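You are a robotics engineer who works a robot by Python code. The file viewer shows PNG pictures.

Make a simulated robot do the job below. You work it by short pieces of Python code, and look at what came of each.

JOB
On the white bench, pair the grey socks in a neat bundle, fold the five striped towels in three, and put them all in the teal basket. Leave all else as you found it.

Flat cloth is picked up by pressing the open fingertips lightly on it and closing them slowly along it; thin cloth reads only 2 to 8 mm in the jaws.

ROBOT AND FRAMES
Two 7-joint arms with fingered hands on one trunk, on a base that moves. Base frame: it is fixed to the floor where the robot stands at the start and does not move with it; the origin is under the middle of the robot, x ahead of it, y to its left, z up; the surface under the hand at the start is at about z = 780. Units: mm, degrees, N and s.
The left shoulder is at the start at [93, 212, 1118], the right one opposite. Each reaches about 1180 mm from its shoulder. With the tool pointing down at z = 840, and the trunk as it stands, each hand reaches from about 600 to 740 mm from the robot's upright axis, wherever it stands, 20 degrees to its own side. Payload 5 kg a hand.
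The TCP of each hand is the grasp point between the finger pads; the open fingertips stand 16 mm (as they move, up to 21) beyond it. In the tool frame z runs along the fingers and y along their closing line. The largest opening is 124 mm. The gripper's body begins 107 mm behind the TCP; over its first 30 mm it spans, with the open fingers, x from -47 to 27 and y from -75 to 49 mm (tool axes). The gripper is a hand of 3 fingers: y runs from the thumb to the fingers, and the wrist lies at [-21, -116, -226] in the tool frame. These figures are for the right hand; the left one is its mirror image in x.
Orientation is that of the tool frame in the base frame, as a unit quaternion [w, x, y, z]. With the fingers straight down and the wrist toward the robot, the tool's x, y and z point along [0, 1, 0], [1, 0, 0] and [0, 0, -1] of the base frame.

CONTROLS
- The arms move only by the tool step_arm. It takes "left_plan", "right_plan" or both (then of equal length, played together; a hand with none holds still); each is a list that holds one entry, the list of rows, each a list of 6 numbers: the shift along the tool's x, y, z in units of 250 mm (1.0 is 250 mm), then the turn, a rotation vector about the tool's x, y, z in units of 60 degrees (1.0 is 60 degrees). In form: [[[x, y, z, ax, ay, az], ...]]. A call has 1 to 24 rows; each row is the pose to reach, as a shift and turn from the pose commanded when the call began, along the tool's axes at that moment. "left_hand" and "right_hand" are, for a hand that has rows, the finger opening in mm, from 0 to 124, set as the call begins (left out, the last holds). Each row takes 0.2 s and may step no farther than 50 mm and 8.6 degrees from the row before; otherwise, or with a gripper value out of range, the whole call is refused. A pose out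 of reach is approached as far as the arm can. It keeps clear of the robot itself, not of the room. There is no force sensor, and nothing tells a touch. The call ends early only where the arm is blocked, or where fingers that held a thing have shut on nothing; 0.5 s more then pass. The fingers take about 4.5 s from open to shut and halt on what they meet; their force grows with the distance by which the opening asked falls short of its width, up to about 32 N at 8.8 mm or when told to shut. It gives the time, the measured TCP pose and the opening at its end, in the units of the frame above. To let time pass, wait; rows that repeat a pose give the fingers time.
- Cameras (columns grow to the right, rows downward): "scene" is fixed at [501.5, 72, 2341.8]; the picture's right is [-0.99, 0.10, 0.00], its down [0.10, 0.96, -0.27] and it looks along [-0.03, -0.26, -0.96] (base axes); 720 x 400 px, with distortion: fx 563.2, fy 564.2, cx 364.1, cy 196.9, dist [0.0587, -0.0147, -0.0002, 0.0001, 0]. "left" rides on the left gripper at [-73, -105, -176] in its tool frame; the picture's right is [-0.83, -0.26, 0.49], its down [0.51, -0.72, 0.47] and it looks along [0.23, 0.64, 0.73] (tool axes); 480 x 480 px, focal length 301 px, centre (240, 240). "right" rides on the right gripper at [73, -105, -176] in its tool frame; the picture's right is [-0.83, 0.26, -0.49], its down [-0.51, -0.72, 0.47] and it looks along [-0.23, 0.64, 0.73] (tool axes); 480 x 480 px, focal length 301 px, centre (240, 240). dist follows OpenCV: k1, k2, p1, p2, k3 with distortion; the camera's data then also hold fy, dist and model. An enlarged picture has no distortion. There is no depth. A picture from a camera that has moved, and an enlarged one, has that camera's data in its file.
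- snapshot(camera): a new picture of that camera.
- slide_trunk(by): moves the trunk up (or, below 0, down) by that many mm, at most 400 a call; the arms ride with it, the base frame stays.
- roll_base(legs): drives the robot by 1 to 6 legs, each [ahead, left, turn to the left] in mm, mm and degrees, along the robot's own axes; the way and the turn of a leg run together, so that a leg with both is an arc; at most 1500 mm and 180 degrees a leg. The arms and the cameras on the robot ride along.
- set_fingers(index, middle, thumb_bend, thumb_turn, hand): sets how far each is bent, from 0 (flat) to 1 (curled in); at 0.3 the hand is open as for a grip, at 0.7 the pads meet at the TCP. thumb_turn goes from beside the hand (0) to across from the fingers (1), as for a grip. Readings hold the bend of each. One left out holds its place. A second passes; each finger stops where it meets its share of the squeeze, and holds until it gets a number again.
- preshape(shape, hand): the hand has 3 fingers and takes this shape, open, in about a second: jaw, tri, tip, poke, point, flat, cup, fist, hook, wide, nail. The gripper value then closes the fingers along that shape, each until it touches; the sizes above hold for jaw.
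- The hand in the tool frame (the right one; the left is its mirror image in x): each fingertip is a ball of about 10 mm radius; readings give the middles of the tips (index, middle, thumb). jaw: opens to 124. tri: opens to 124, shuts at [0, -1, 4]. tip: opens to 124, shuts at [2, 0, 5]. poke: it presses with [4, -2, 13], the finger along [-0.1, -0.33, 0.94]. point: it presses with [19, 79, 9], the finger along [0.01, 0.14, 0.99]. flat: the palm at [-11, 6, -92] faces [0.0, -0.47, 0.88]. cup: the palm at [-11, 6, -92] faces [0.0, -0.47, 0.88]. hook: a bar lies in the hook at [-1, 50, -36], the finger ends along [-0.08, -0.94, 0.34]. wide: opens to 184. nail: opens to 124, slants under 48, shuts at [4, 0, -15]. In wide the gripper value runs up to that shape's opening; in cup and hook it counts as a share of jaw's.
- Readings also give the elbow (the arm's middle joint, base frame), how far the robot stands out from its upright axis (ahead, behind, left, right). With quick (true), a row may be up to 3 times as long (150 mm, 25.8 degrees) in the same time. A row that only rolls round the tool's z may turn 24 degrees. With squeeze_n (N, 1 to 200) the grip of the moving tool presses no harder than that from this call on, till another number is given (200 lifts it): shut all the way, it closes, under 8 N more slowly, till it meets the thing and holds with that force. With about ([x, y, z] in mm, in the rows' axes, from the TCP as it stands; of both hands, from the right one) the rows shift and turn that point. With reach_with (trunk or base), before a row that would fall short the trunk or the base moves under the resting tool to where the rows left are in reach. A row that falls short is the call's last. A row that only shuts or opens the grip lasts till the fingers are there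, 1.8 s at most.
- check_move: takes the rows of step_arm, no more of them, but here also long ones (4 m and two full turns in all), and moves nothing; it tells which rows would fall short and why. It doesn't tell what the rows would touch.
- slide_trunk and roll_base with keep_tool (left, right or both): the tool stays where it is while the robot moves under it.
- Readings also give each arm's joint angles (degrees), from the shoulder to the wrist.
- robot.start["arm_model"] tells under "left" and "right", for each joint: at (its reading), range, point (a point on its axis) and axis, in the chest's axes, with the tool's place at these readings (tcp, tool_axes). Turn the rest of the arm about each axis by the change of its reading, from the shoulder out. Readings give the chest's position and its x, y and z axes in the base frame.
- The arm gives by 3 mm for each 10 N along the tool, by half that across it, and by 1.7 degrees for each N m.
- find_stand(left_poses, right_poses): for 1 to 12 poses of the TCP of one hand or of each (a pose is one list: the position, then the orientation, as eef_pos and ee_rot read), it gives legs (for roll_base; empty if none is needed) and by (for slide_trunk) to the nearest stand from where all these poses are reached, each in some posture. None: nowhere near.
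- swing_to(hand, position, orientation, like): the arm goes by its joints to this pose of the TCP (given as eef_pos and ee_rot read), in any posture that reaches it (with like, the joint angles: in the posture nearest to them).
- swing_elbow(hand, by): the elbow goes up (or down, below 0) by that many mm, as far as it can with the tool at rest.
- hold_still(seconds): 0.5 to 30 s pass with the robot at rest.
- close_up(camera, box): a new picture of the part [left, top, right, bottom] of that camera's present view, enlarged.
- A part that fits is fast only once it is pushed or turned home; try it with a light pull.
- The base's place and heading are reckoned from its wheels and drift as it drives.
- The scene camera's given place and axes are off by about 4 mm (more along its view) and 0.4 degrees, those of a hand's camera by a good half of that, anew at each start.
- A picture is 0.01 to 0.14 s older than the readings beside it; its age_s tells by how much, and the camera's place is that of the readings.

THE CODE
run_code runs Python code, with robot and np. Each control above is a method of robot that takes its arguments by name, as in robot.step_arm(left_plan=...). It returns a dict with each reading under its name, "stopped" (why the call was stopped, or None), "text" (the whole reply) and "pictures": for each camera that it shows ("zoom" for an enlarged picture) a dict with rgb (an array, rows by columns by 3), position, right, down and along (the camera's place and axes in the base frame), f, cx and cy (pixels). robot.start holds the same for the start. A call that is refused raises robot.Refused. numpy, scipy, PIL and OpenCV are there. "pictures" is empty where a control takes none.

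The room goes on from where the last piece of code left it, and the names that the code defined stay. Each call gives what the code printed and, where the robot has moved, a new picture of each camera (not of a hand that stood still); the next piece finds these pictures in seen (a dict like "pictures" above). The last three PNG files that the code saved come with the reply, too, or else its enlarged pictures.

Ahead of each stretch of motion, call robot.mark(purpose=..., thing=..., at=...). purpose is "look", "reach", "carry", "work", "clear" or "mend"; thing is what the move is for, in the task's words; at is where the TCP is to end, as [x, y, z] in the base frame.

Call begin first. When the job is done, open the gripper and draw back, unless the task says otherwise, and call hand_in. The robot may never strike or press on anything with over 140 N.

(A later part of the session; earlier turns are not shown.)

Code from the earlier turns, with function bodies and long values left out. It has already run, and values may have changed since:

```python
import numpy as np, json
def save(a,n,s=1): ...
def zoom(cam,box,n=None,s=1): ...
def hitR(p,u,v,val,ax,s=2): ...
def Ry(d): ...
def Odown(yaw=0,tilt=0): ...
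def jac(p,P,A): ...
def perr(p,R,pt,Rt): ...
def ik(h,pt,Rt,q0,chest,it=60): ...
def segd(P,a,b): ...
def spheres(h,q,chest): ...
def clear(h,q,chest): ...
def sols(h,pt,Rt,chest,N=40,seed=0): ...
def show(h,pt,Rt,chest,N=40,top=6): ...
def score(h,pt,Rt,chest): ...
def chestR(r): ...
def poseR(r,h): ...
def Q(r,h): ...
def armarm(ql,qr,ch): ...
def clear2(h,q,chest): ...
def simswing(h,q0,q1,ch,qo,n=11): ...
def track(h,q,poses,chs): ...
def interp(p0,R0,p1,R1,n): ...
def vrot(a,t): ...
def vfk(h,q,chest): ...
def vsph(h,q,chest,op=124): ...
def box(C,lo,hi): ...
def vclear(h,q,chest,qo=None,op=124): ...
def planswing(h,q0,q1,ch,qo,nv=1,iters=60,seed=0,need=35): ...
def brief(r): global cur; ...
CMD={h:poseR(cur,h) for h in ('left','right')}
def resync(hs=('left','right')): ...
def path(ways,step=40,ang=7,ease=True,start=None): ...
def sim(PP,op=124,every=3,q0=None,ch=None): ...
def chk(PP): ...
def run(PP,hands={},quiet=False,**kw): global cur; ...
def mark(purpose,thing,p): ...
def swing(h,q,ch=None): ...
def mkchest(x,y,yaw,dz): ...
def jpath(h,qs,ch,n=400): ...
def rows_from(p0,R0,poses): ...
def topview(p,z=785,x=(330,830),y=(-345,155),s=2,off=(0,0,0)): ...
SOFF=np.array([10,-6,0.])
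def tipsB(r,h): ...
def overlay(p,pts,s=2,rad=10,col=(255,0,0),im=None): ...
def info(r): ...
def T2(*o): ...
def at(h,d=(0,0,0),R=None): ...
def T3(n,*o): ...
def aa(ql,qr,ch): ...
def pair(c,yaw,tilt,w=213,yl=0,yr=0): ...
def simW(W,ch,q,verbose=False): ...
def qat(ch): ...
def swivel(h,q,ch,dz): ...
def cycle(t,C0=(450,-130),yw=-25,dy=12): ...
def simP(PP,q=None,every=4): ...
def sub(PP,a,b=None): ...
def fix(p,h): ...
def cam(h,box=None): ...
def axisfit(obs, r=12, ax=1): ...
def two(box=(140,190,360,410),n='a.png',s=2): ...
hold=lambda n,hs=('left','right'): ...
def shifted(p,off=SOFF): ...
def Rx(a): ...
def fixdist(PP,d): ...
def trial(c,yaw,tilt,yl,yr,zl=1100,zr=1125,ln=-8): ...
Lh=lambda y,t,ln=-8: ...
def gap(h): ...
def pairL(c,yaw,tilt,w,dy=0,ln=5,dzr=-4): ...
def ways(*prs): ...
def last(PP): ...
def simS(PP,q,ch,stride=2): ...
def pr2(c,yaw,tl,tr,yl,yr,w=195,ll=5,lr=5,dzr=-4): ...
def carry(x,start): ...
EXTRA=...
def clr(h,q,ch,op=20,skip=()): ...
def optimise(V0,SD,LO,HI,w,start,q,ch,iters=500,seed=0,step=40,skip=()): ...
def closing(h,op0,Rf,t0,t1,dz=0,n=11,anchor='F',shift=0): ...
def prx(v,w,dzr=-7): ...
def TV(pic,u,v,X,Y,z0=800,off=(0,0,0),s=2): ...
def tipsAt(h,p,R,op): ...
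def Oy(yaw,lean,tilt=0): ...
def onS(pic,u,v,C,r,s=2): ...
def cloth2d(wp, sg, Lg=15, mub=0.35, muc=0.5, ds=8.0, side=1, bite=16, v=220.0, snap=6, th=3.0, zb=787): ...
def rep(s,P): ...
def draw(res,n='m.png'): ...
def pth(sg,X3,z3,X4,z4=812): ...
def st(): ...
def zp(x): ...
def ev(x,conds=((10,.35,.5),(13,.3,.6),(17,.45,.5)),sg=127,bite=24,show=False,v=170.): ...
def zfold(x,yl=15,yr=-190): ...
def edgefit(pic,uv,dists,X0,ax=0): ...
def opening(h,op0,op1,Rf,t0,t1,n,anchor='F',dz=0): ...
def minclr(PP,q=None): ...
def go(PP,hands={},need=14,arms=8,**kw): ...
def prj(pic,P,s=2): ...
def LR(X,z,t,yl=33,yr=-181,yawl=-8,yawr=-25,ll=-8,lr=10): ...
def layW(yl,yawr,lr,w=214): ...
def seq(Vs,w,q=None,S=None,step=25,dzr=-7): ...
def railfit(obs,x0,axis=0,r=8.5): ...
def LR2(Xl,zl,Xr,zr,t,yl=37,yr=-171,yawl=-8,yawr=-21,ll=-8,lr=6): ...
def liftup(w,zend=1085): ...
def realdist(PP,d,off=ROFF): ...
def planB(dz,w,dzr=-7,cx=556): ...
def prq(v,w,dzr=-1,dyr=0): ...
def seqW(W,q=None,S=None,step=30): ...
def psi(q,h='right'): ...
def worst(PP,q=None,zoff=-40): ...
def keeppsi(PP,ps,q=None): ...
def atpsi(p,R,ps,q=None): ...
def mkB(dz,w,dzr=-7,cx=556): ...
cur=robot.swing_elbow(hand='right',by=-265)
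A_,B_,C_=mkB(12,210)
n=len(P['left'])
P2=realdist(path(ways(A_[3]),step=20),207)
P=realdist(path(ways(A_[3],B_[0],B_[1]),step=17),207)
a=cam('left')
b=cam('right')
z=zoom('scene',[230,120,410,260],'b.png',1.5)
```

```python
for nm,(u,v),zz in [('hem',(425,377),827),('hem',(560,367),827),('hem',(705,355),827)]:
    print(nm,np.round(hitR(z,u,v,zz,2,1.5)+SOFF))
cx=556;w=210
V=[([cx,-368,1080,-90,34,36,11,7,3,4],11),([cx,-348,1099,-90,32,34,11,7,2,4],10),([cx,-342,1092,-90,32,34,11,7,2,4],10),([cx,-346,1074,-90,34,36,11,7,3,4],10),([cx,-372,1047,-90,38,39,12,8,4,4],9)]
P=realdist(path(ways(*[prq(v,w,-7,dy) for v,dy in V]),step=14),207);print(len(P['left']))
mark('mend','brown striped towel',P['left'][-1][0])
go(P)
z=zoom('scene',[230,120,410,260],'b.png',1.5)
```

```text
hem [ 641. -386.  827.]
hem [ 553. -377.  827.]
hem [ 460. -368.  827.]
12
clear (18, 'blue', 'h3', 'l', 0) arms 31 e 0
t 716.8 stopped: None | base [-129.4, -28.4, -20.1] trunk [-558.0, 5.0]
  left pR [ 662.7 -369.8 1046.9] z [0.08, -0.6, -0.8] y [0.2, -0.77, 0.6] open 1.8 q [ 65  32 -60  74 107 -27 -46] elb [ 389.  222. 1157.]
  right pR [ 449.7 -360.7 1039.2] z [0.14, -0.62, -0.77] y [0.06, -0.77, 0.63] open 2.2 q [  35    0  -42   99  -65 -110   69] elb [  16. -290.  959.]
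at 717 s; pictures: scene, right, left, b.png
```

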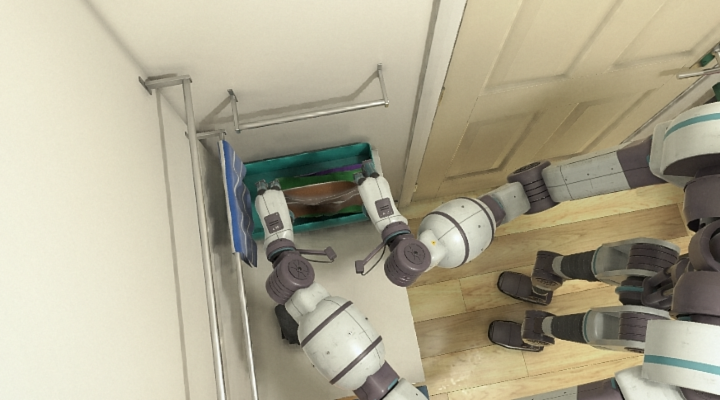

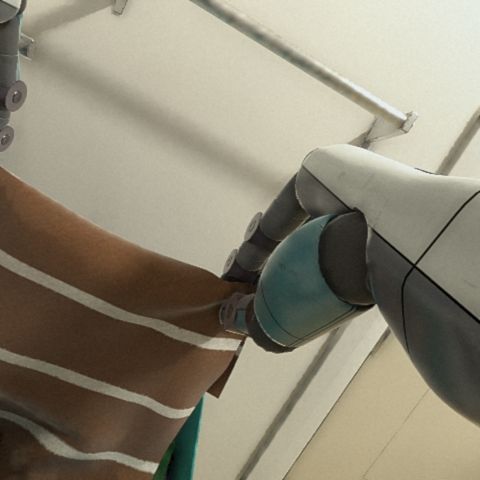

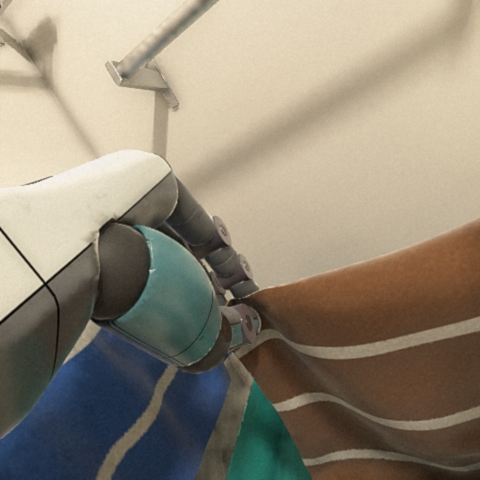

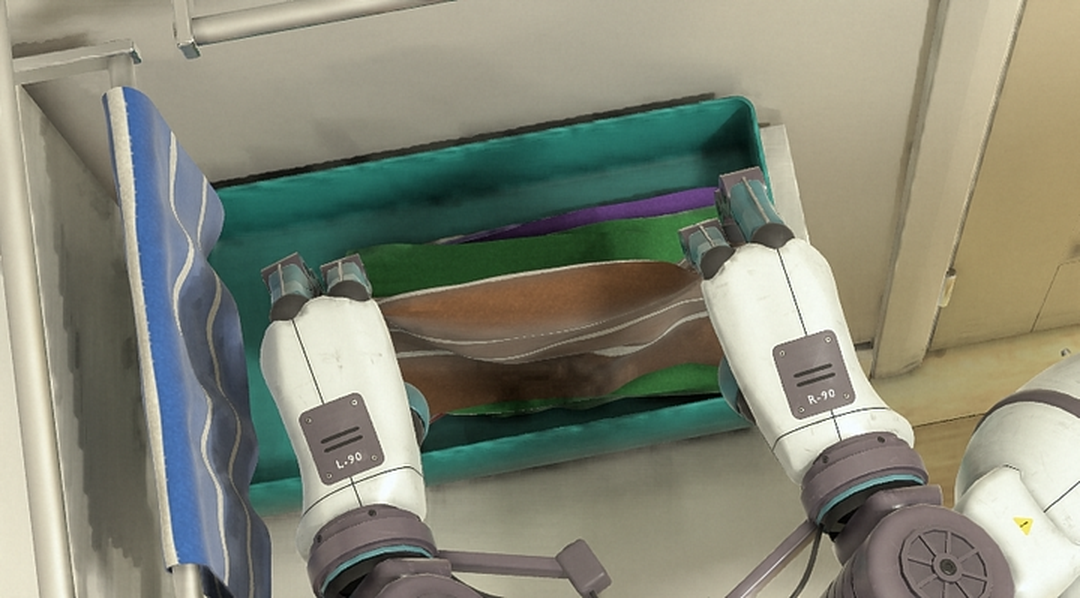

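```python
V=[([cx,-414,1011,-90,42,42,12,9,5,4],5),([cx,-490,953,-90,45,45,13,10,6,3],2)]
P=realdist(path(ways(*[prq(v,w,-7,dy) for v,dy in V]),step=20),207);print(len(P['left']))
mark('work','brown striped towel',P['left'][-1][0])
go(P);st()
a=cam('left');b=cam('right');save(np.hstack([a['rgb'],b['rgb']]),'a.png',2)
z=zoom('scene',[230,120,410,260],'b.png',1.5)
```

```text
10
clear (18, 'blue', 'h3', 'l', 0) arms 31 e 0
t 719.4 stopped: None | base [-129.4, -28.3, -20.1] trunk [-558.0, 5.0]
  left pR [ 662.  -488.3  952.6] z [0.08, -0.69, -0.72] y [0.23, -0.69, 0.68] open 1.8 q [ 58  11 -46  50 117 -28 -74] elb [ 337.   72. 1089.]
  right pR [ 449.8 -485.4  945.5] z [0.16, -0.7, -0.7] y [0.09, -0.7, 0.71] open 2.2 q [ 32  10 -39  92 -61 -97  80] elb [ -42. -357.  949.]
left [ 660.9 -490.   953. ] [ 1.1  1.7 -0.4] [[-9.0, 7.2, 4.3], [14.9, 3.3, 3.8], [-0.2, -11.6, 1.7]] [ 0.3 -0.1 -0.1] [20.9 21.3]
right [ 451.1 -488.   946. ] [-1.3  2.6 -0.5] [[8.4, 7.7, 5.5], [-15.5, 13.2, 3.3], [-2.6, -9.5, 3.0]] [ 0.1  0.2 -0. ] [20.6 26.1]
at 720 s; pictures: scene, right, left, a.png, b.png
```

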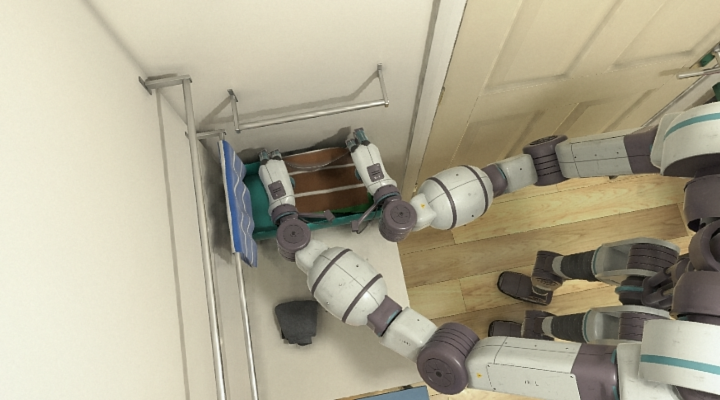

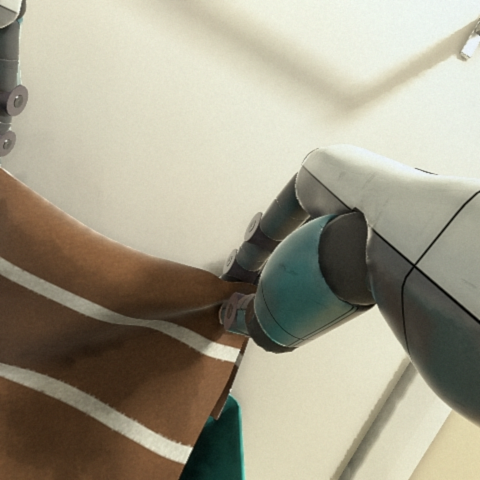

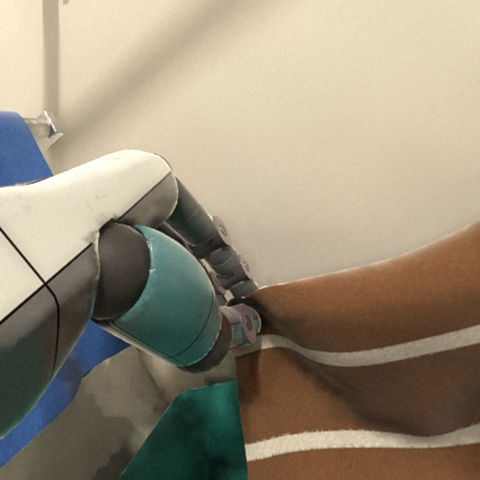

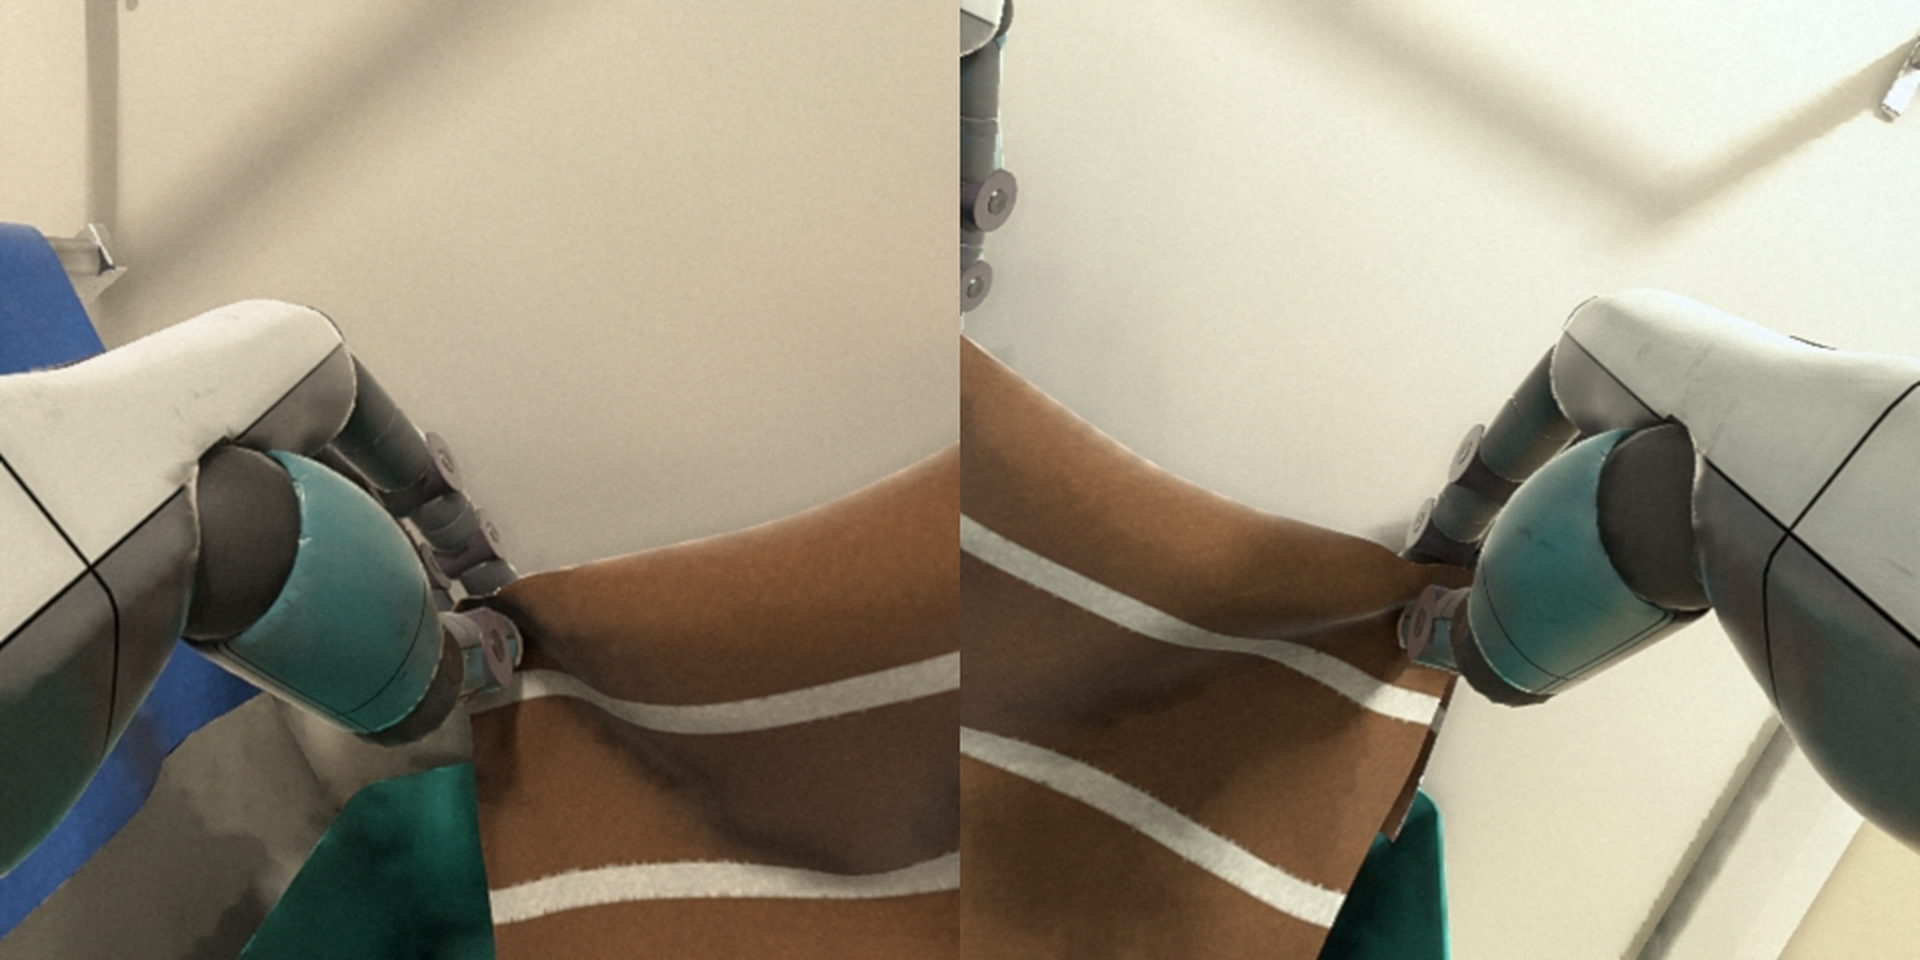

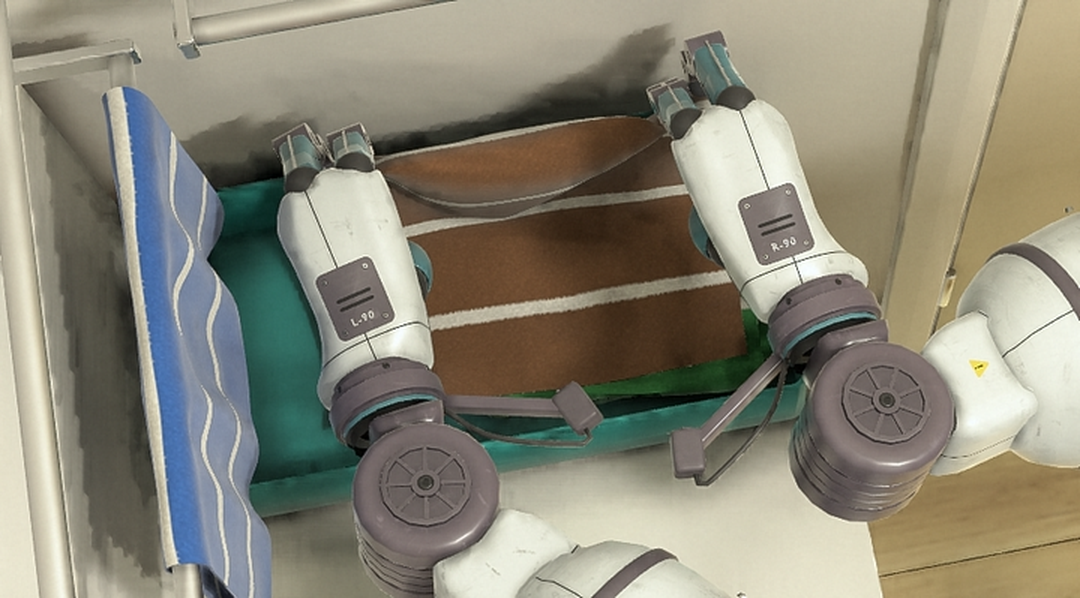

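```python
print([np.round(hitR(b,435,838,x,0)) for x in (412,420,428)], 'rim corner',np.round(hitR(b,470,792,872,2)), np.round(hitR(b,425,838,872,2)))
for nm,(u,v),zz in [('hem',(450,392),829),('hem',(600,380),829),('hem',(745,355),829),('s5',(435,322),829),('s5',(725,278),829)]:
    print(nm,np.round(hitR(z,u,v,zz,2,1.5)+SOFF))
b2=cam('right',[160,330,280,450]);save(b2['rgb'],'a.png',1.5)
```

```text
[array([ 412., -511.,  843.]), array([ 420., -484.,  861.]), array([ 428., -457.,  878.])] rim corner [ 412. -502.  872.] [ 429. -464.  872.]
hem [ 626. -372.  829.]
hem [ 529. -363.  829.]
hem [ 434. -363.  829.]
s5 [ 629. -421.  829.]
s5 [ 438. -417.  829.]
at 720 s; pictures: a.png
```

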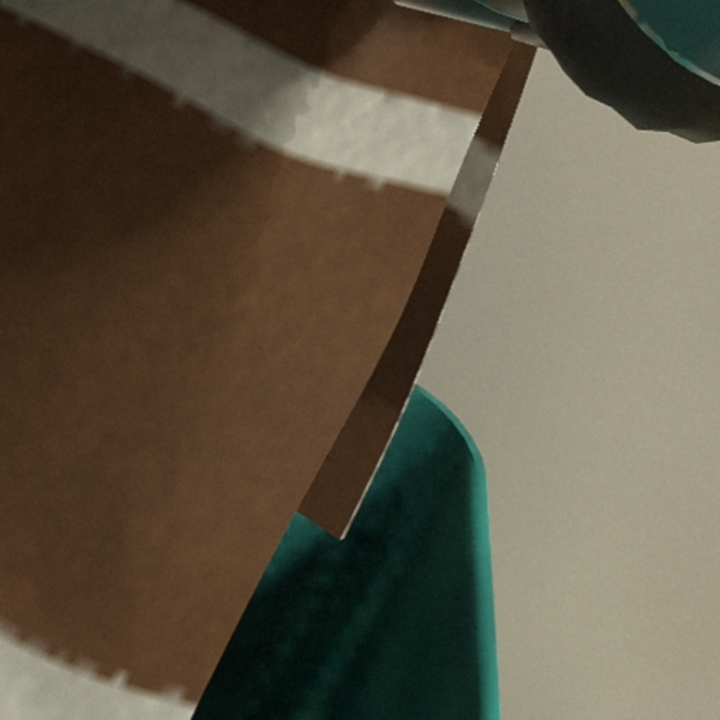

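```python
V=[([cx,-476,936,-90,36,38,15,12,3,2],5),([cx,-434,893,-90,16,16,14,15,-1,2],10),([cx,-391,852,-90,0,-2,17,18,-3,1],13)]
P=realdist(path(ways(*[prq(v,w,-7,dy) for v,dy in V]),step=18),207);print(len(P['left']))
mark('work','brown striped towel',P['left'][-1][0])
go(P);st()
a=cam('left');b=cam('right');save(np.hstack([a['rgb'],b['rgb']]),'a.png',2)
z=zoom('scene',[230,120,410,260],'b.png',1.5)
```

```text
11
clear (16, 'blue', 'h3', 'l', 9) arms 33 e 0
t 722.6 stopped: None | base [-129.4, -28.3, -20.1] trunk [-558.0, 5.0]
  left pR [ 662.8 -388.5  851.6] z [0.06, -0.0, -1.0] y [0.29, -0.96, 0.02] open 1.8 q [ 76  17 -87  52  84 -37 -18] elb [ 403.   82. 1203.]
  right pR [ 449.7 -375.6  844.7] z [0.0, 0.03, -1.0] y [0.31, -0.95, -0.03] open 2.2 q [ 28   0 -24  94 -24 -99  65] elb [ -29. -287.  938.]
left [ 661. -391.  852.] [ 1.8  2.5 -0.4] [[-9.0, 7.2, 4.3], [14.9, 3.3, 3.8], [-0.2, -11.6, 1.7]] [-0.1 -0.2 -0.4] [20.9 21.3]
right [ 451. -378.  845.] [-1.3  2.4 -0.3] [[8.9, 8.1, 4.6], [-15.5, 13.2, 3.3], [-2.6, -9.5, 3.0]] [ 0.1  0.3 -0.1] [21.1 26.1]
at 723 s; pictures: scene, right, left, a.png, b.png
```

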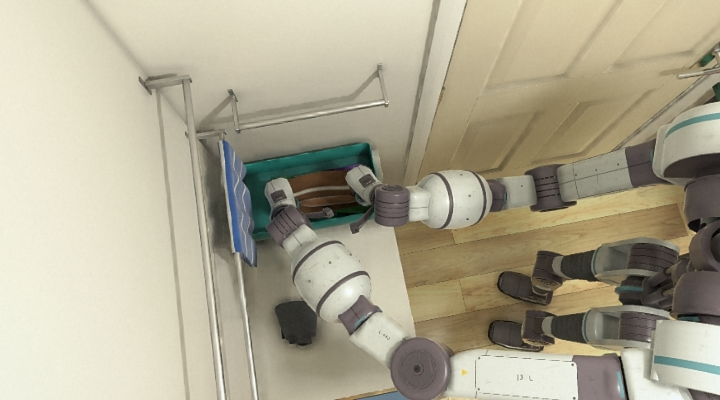

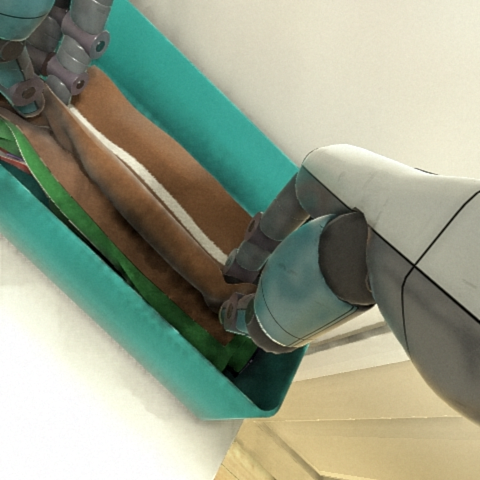

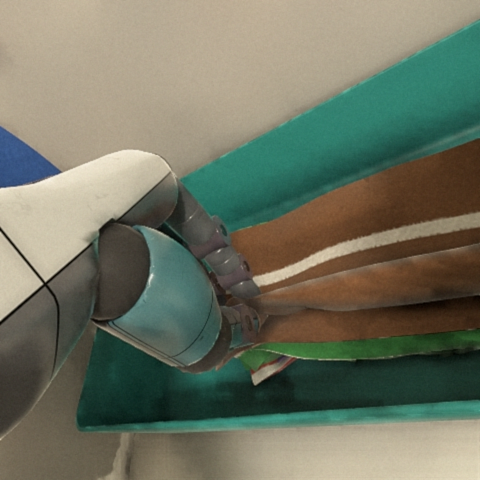

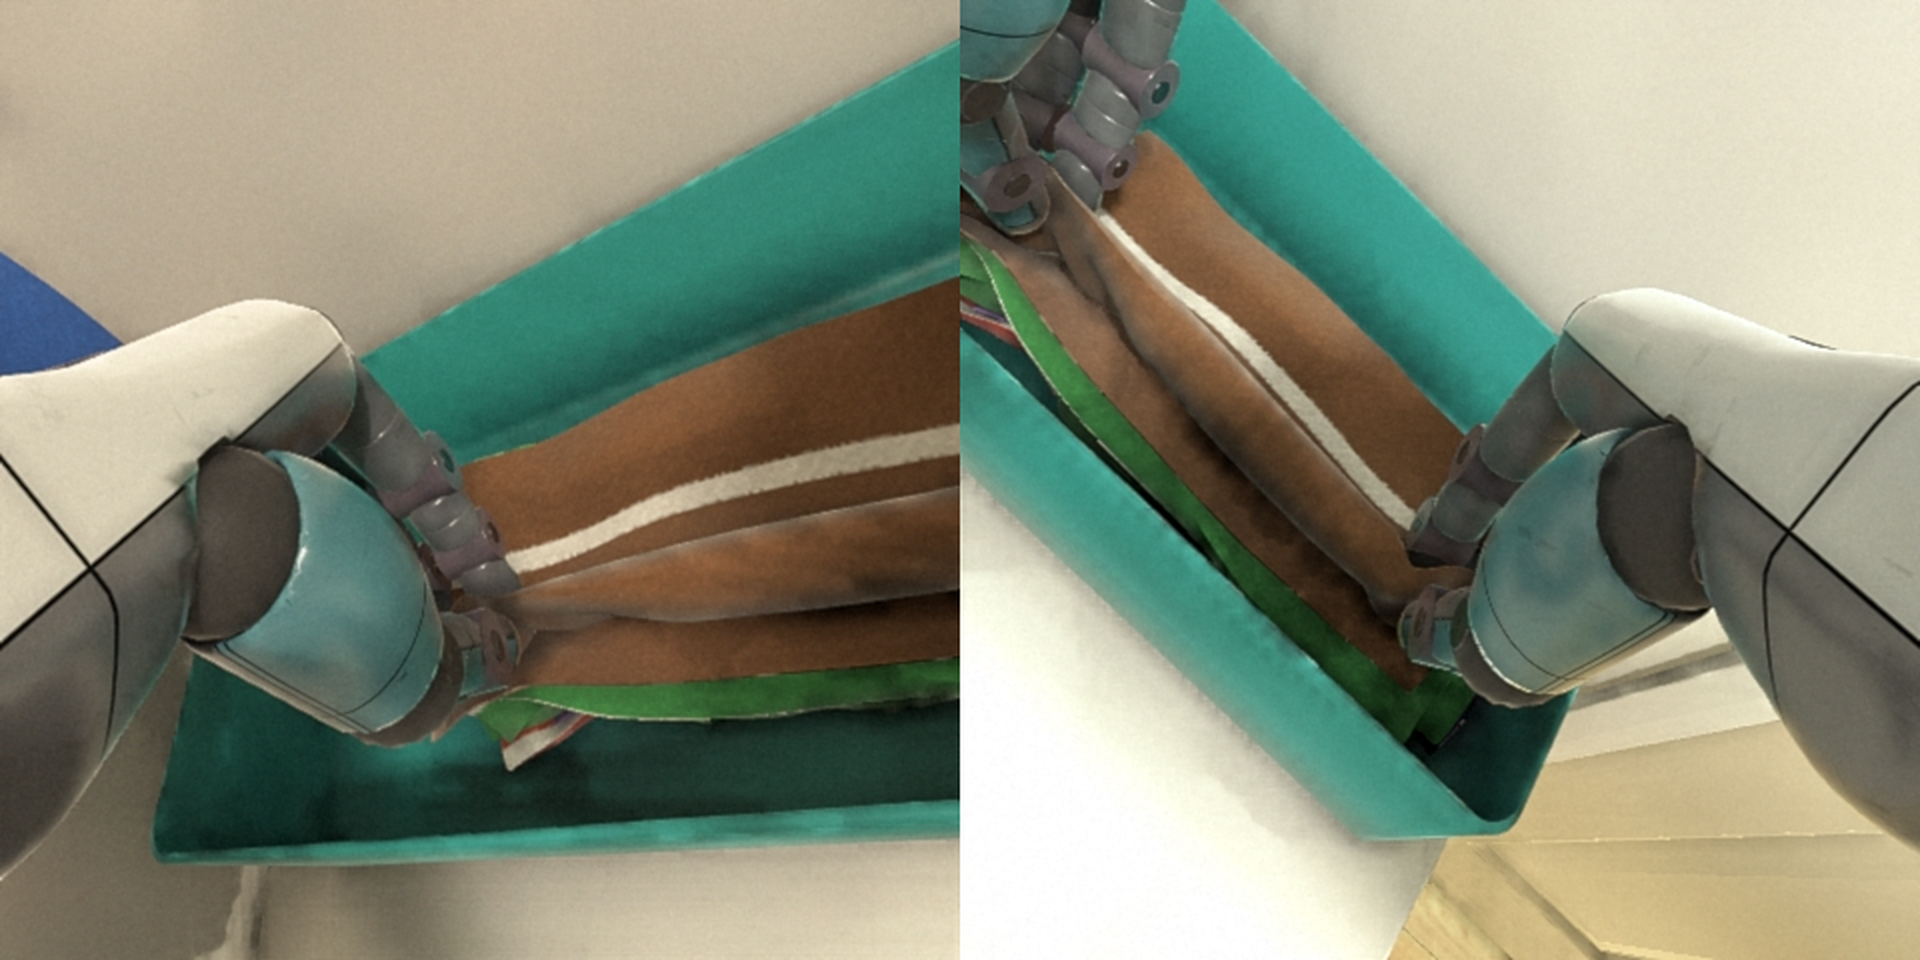

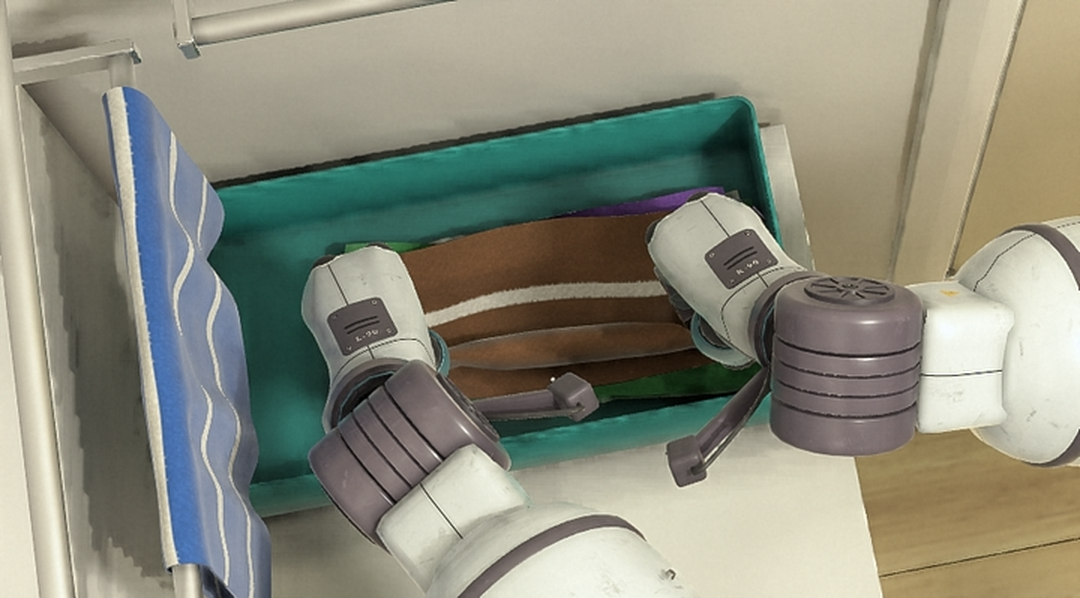

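```python
offs=[(1,0),(3,0),(5,2),(8,6),(12,12),(16,20),(19,32),(20,48)]
P={h:[at(h,(0,y,z_)) for y,z_ in offs] for h in CMD}
S={h:P[h][-1] for h in P}
P2=path({'left':[((640,-325,1000),Odown(-72,20))],'right':[((445,-350,1000),Oy(-66,12,25))]},start=S,step=34)
P={h:P[h]+P2[h] for h in P}
mark('clear','brown striped towel',P['left'][-1][0])
go(P,{'left':20,'right':20},need=10);st();print(round(psi(Q(cur,'right'))))
a=cam('left');b=cam('right');save(np.hstack([a['rgb'],b['rgb']]),'a.png',2)
z=zoom('scene',[230,120,410,260],'b.png',1.5)
```

```text
clear (16, 'blue', 'h3', 'l', 0) arms 38 e 0
t 726.2 stopped: None | base [-129.4, -28.4, -20.1] trunk [-558.0, 5.0]
  left pR [ 641.2 -323.   999.7] z [0.11, -0.32, -0.94] y [0.29, -0.89, 0.34] open 19.8 q [ 78  38 -83  82  80 -26  -7] elb [ 416.  255. 1240.]
  right pR [ 444.3 -347.8  999.7] z [0.34, -0.31, -0.89] y [0.28, -0.87, 0.41] open 20.2 q [ 27   5 -37 112 -44 -97  70] elb [ -52. -310.  933.]
left [ 640. -325. 1000.] [ 1.2  2.  -0.3] [[-7.9, 20.3, 4.8], [15.9, 19.6, 4.3], [-0.4, -20.8, 3.4]] [ 0.1  0.  -0. ] [41.8 43.6]
right [ 445. -350. 1000.] [-0.7  2.2 -0.3] [[8.6, 19.4, 5.6], [-14.6, 19.1, 4.3], [0.8, -21.5, 4.6]] [ 0.  -0.1 -0.3] [41.6 43.4]
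-17
at 726 s; pictures: scene, right, left, a.png, b.png
```

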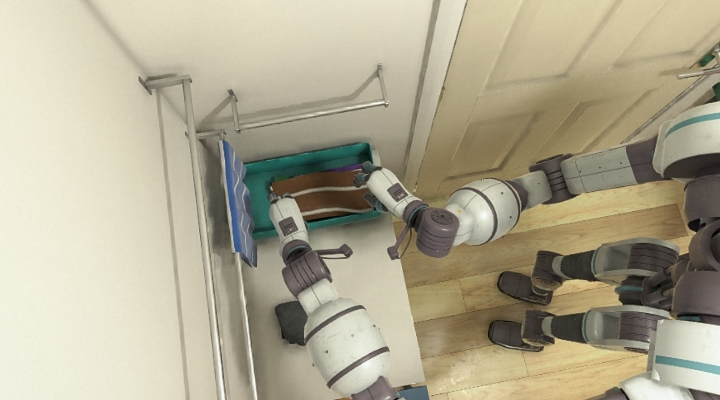

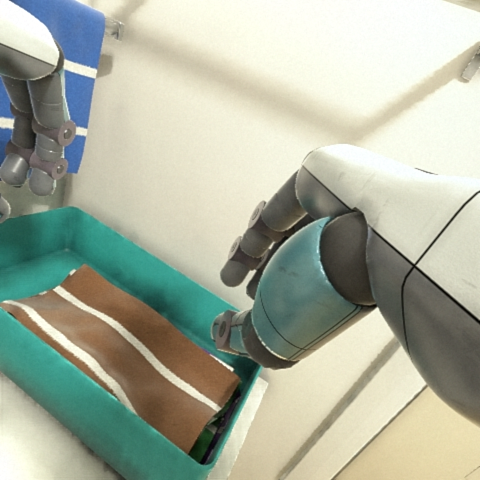

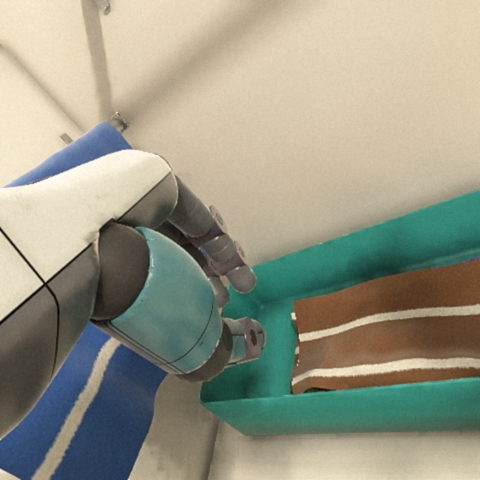

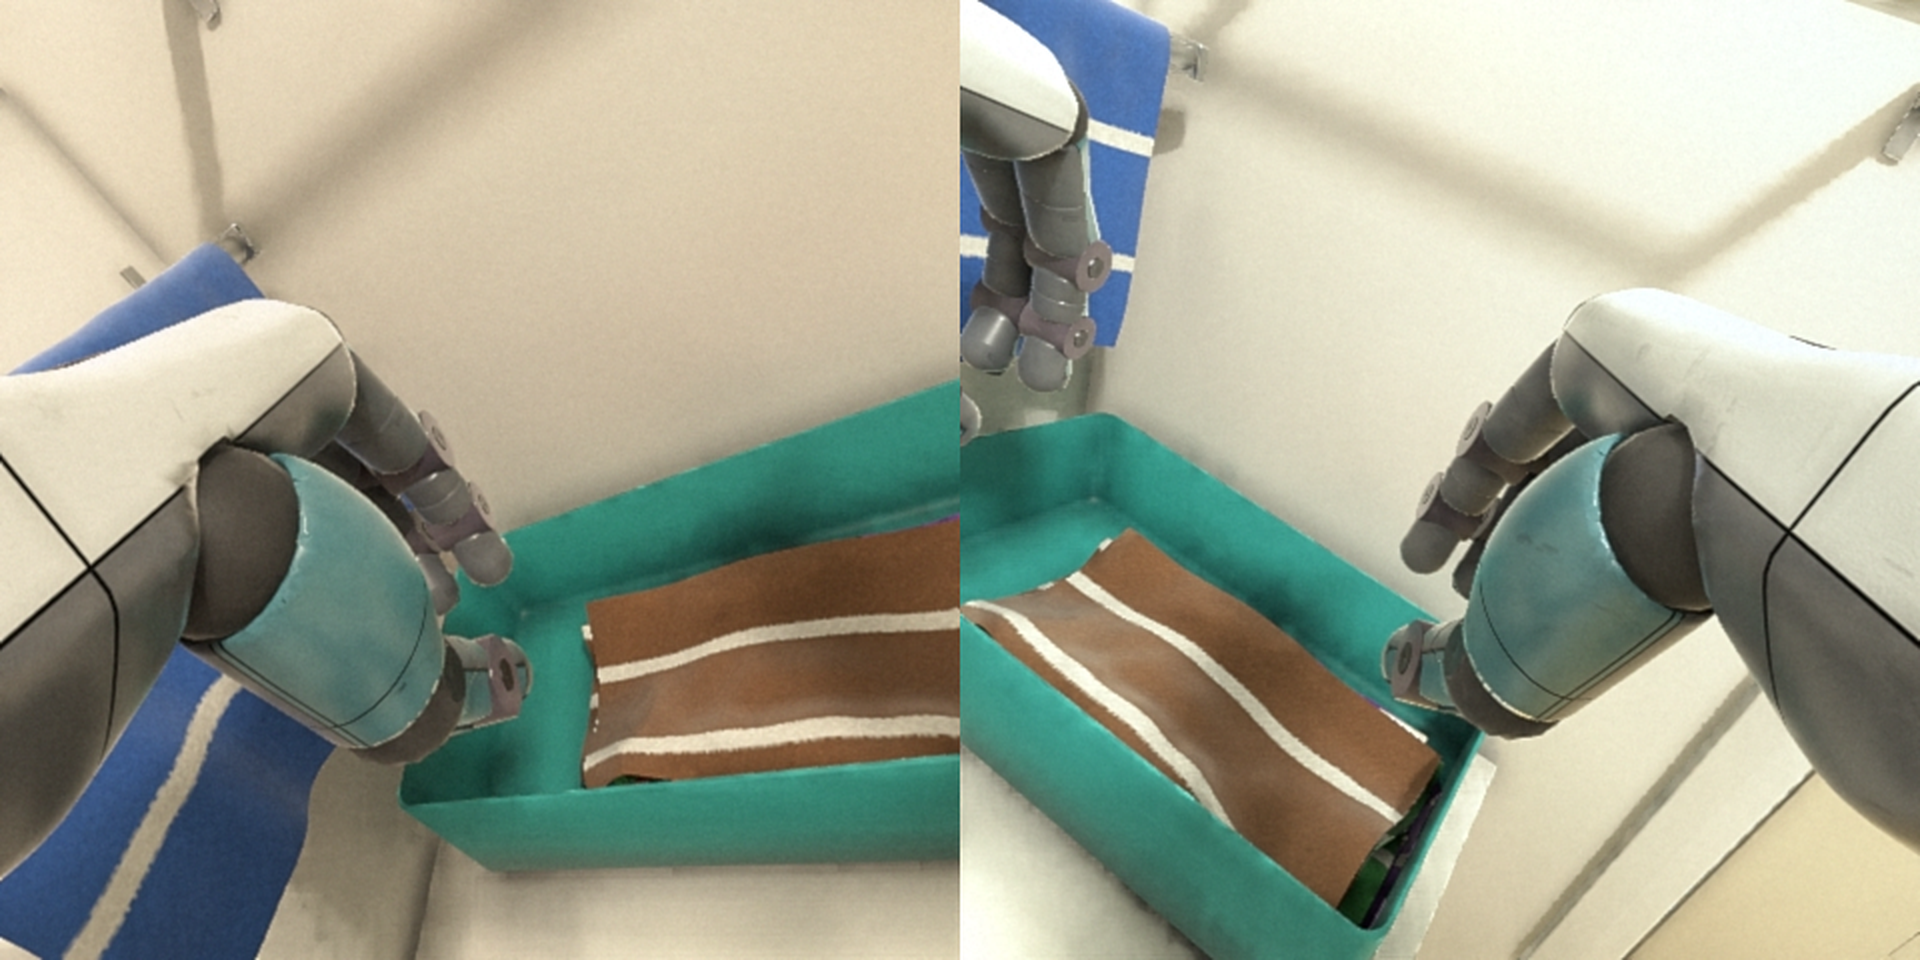

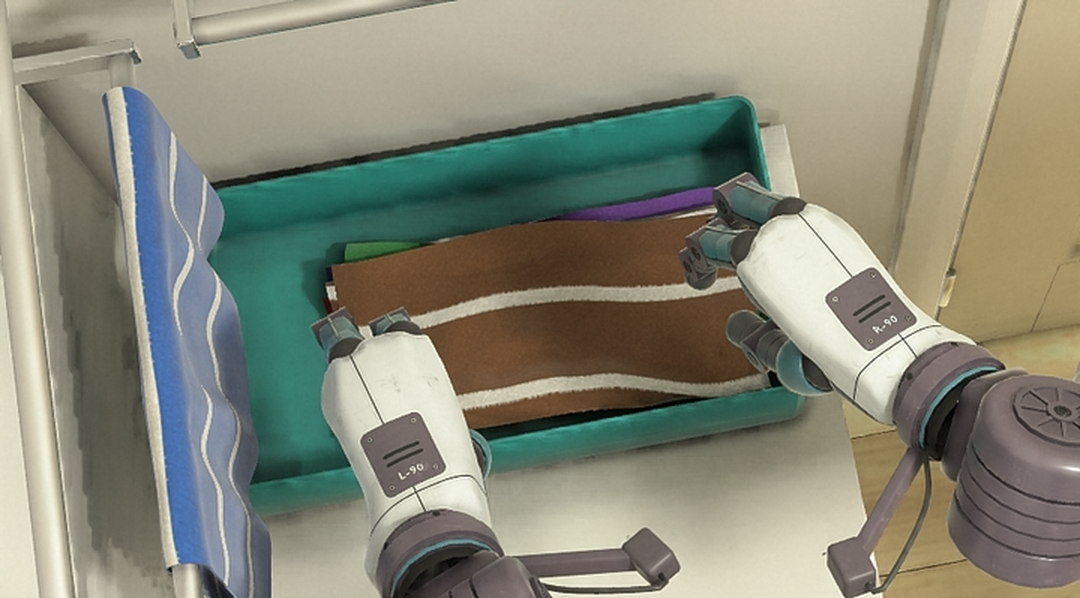

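```python
for nm,(u,v),zz in [('far L',(333,265),838),('far mid',(560,220),838),('far R',(700,215),838),('s55',(560,292),838),('s125',(560,382),838),('near',(560,413),836),('near L',(490,428),836),('near R',(700,397),836)]:
    print(nm,np.round(hitR(z,u,v,zz,2,1.5)+SOFF))
T3('far L corner',(a,588,602),(b,1130-960,528));T3('s55 L',(a,598,675),(b,1070-960,577));T3('s125 L',(a,586,762),(b,968-960,605))
for nm,(u,v) in [('blue L edge top',(183,565)),('blue R edge',(120,88)),('rail',(188,590))]:
    print(nm,np.round(hitR(z,u,v,1140,2,1.5)+SOFF))
z2=zoom('scene',[205,225,285,285],'a.png',1.5);print(z2['rgb'].shape)
```

```text
far L [ 688. -468.  838.]
far mid [ 537. -472.  838.]
far R [ 447. -459.  838.]
s55 [ 545. -424.  838.]
s125 [ 555. -364.  838.]
near [ 558. -344.  836.]
near L [ 604. -343.  836.]
near R [ 468. -339.  836.]
far L corner   [ 707.7 -482.8  804.1] [5.0, 5.0]
s55 L          [ 715.5 -442.8  769.6] [5.2, 5.2]
s125 L         [ 711.  -368.5  789.7] [4.7, 4.7]
blue L edge top [ 749. -226. 1140.]
blue R edge [ 751. -486. 1140.]
rail [ 748. -213. 1140.]
(399, 720, 3)
at 726 s; pictures: a.png
```

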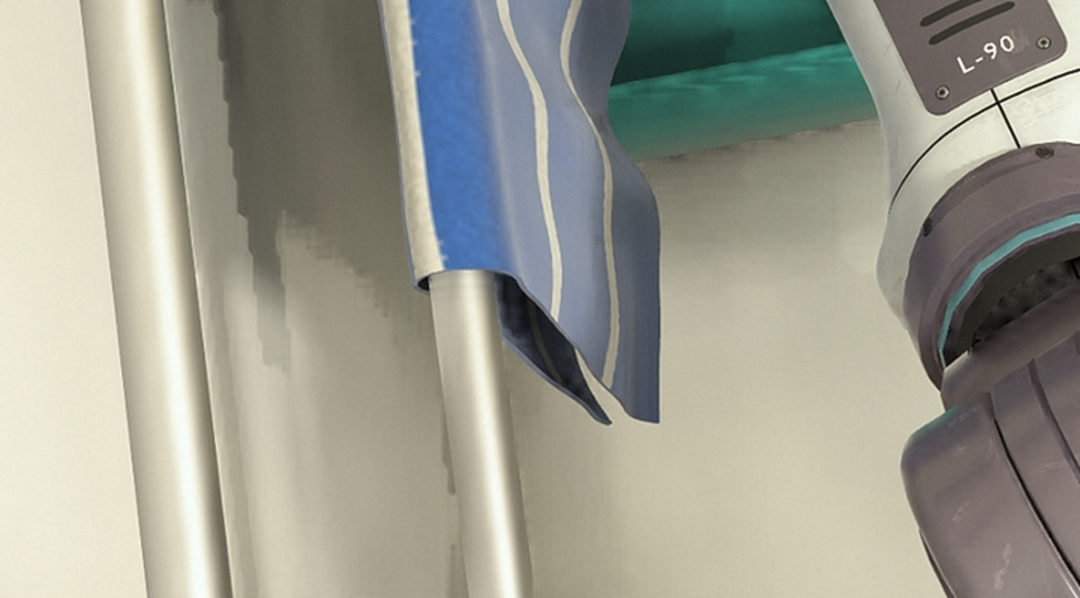

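```python
RUl=Odown(-18,30)
P=path({'left':[((646,-292,1100),Odown(-48,25)),((685,-256,1178),Odown(-24,29)),((721,-247,1177),RUl)]},step=32)
print(len(P['left']));q=simP(P);print(minclr(P));chk(P)
EXb=dict(EXTRA);EXTRA.clear()
S={'left':P['left'][-1],'right':CMD['right']}
Pn=path({'left':[((743.5,-254,1137.5),RUl)]},start=S);q2=simP(Pn,q)
EXTRA.update(EXb)
```

```text
11
sim n 11 e 0 clear (44, 'blue', 'h3', 'l', 0) lim (40, 'l', 4, 6) arms (51, 'cam', 'cam', 1) |q6|min 25
    [ 75  38 -65  99  14 -70  67] [ 27   5 -37 112 -44 -97  70] Relb [ -52. -310.  932.]
((44, 'blue', 'h3', 'l', 0), 51, np.float64(0.158011913669422))
every row is in reach
left fingertips at the last pose, as now bent (base frame): [[756.0, -201.0, 1183.0], [762.0, -177.0, 1183.0], [723.0, -184.0, 1163.0]]
sim n 2 e 0 clear (37, 'wallX', 'kn', 'l', 1) lim (48, 'l', 6, 0) arms (115, 'fore110', 'cam', 1) |q6|min 65
    [ 73  36 -66  94  11 -65  68] [ 27   5 -37 112 -44 -97  70] Relb [ -52. -310.  932.]
at 726 s; pictures: scene
```

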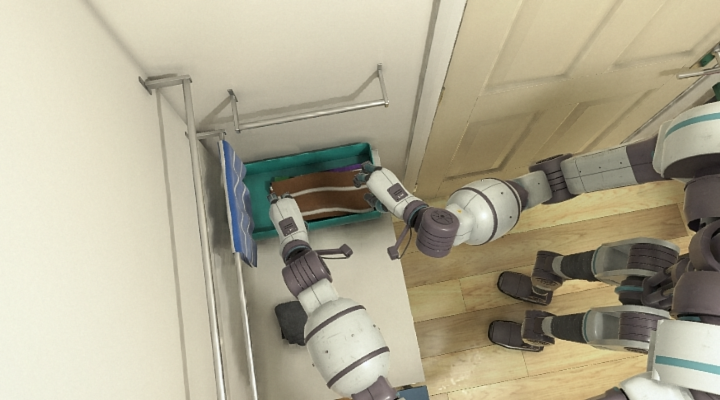

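```python
mark('reach','blue striped towel',(743.5,-254,1137.5))
go(P,{'left':48});st()
a=cam('left');aL1=a;a2=cam('left',[190,200,410,420]);save(np.hstack([a['rgb'],a2['rgb']]),'a.png',2)
z=zoom('scene',[190,120,370,300],'b.png',1.5)
```

```text
clear (44, 'blue', 'h3', 'l', 0) arms 51 e 0
t 728.9 stopped: None | base [-129.4, -28.4, -20.1] trunk [-558.0, 5.0]
  left pR [ 721.2 -245.7 1177.5] z [0.48, -0.16, -0.87] y [0.82, -0.27, 0.5] open 46.4 q [ 74  38 -64  99  13 -70  65] elb [ 411.  259. 1225.]
  right pR [ 444.3 -347.7  999.8] z [0.34, -0.31, -0.89] y [0.28, -0.87, 0.41] open 20.2 q [ 27   5 -37 112 -44 -97  70] elb [ -52. -309.  932.]
left [ 721. -247. 1177.] [0.2 1.3 0.5] [[-9.6, 33.1, 5.0], [15.7, 34.6, 4.7], [-0.3, -34.7, 4.6]] [-0.  -0.1 -0.3] [68.4 71.1]
right [ 445. -350. 1000.] [-0.7  2.3 -0.2] [[8.6, 19.4, 5.6], [-14.6, 19.1, 4.3], [0.8, -21.5, 4.6]] [ 0.  -0.1 -0.3] [41.6 43.4]
at 729 s; pictures: scene, left, a.png, b.png
```

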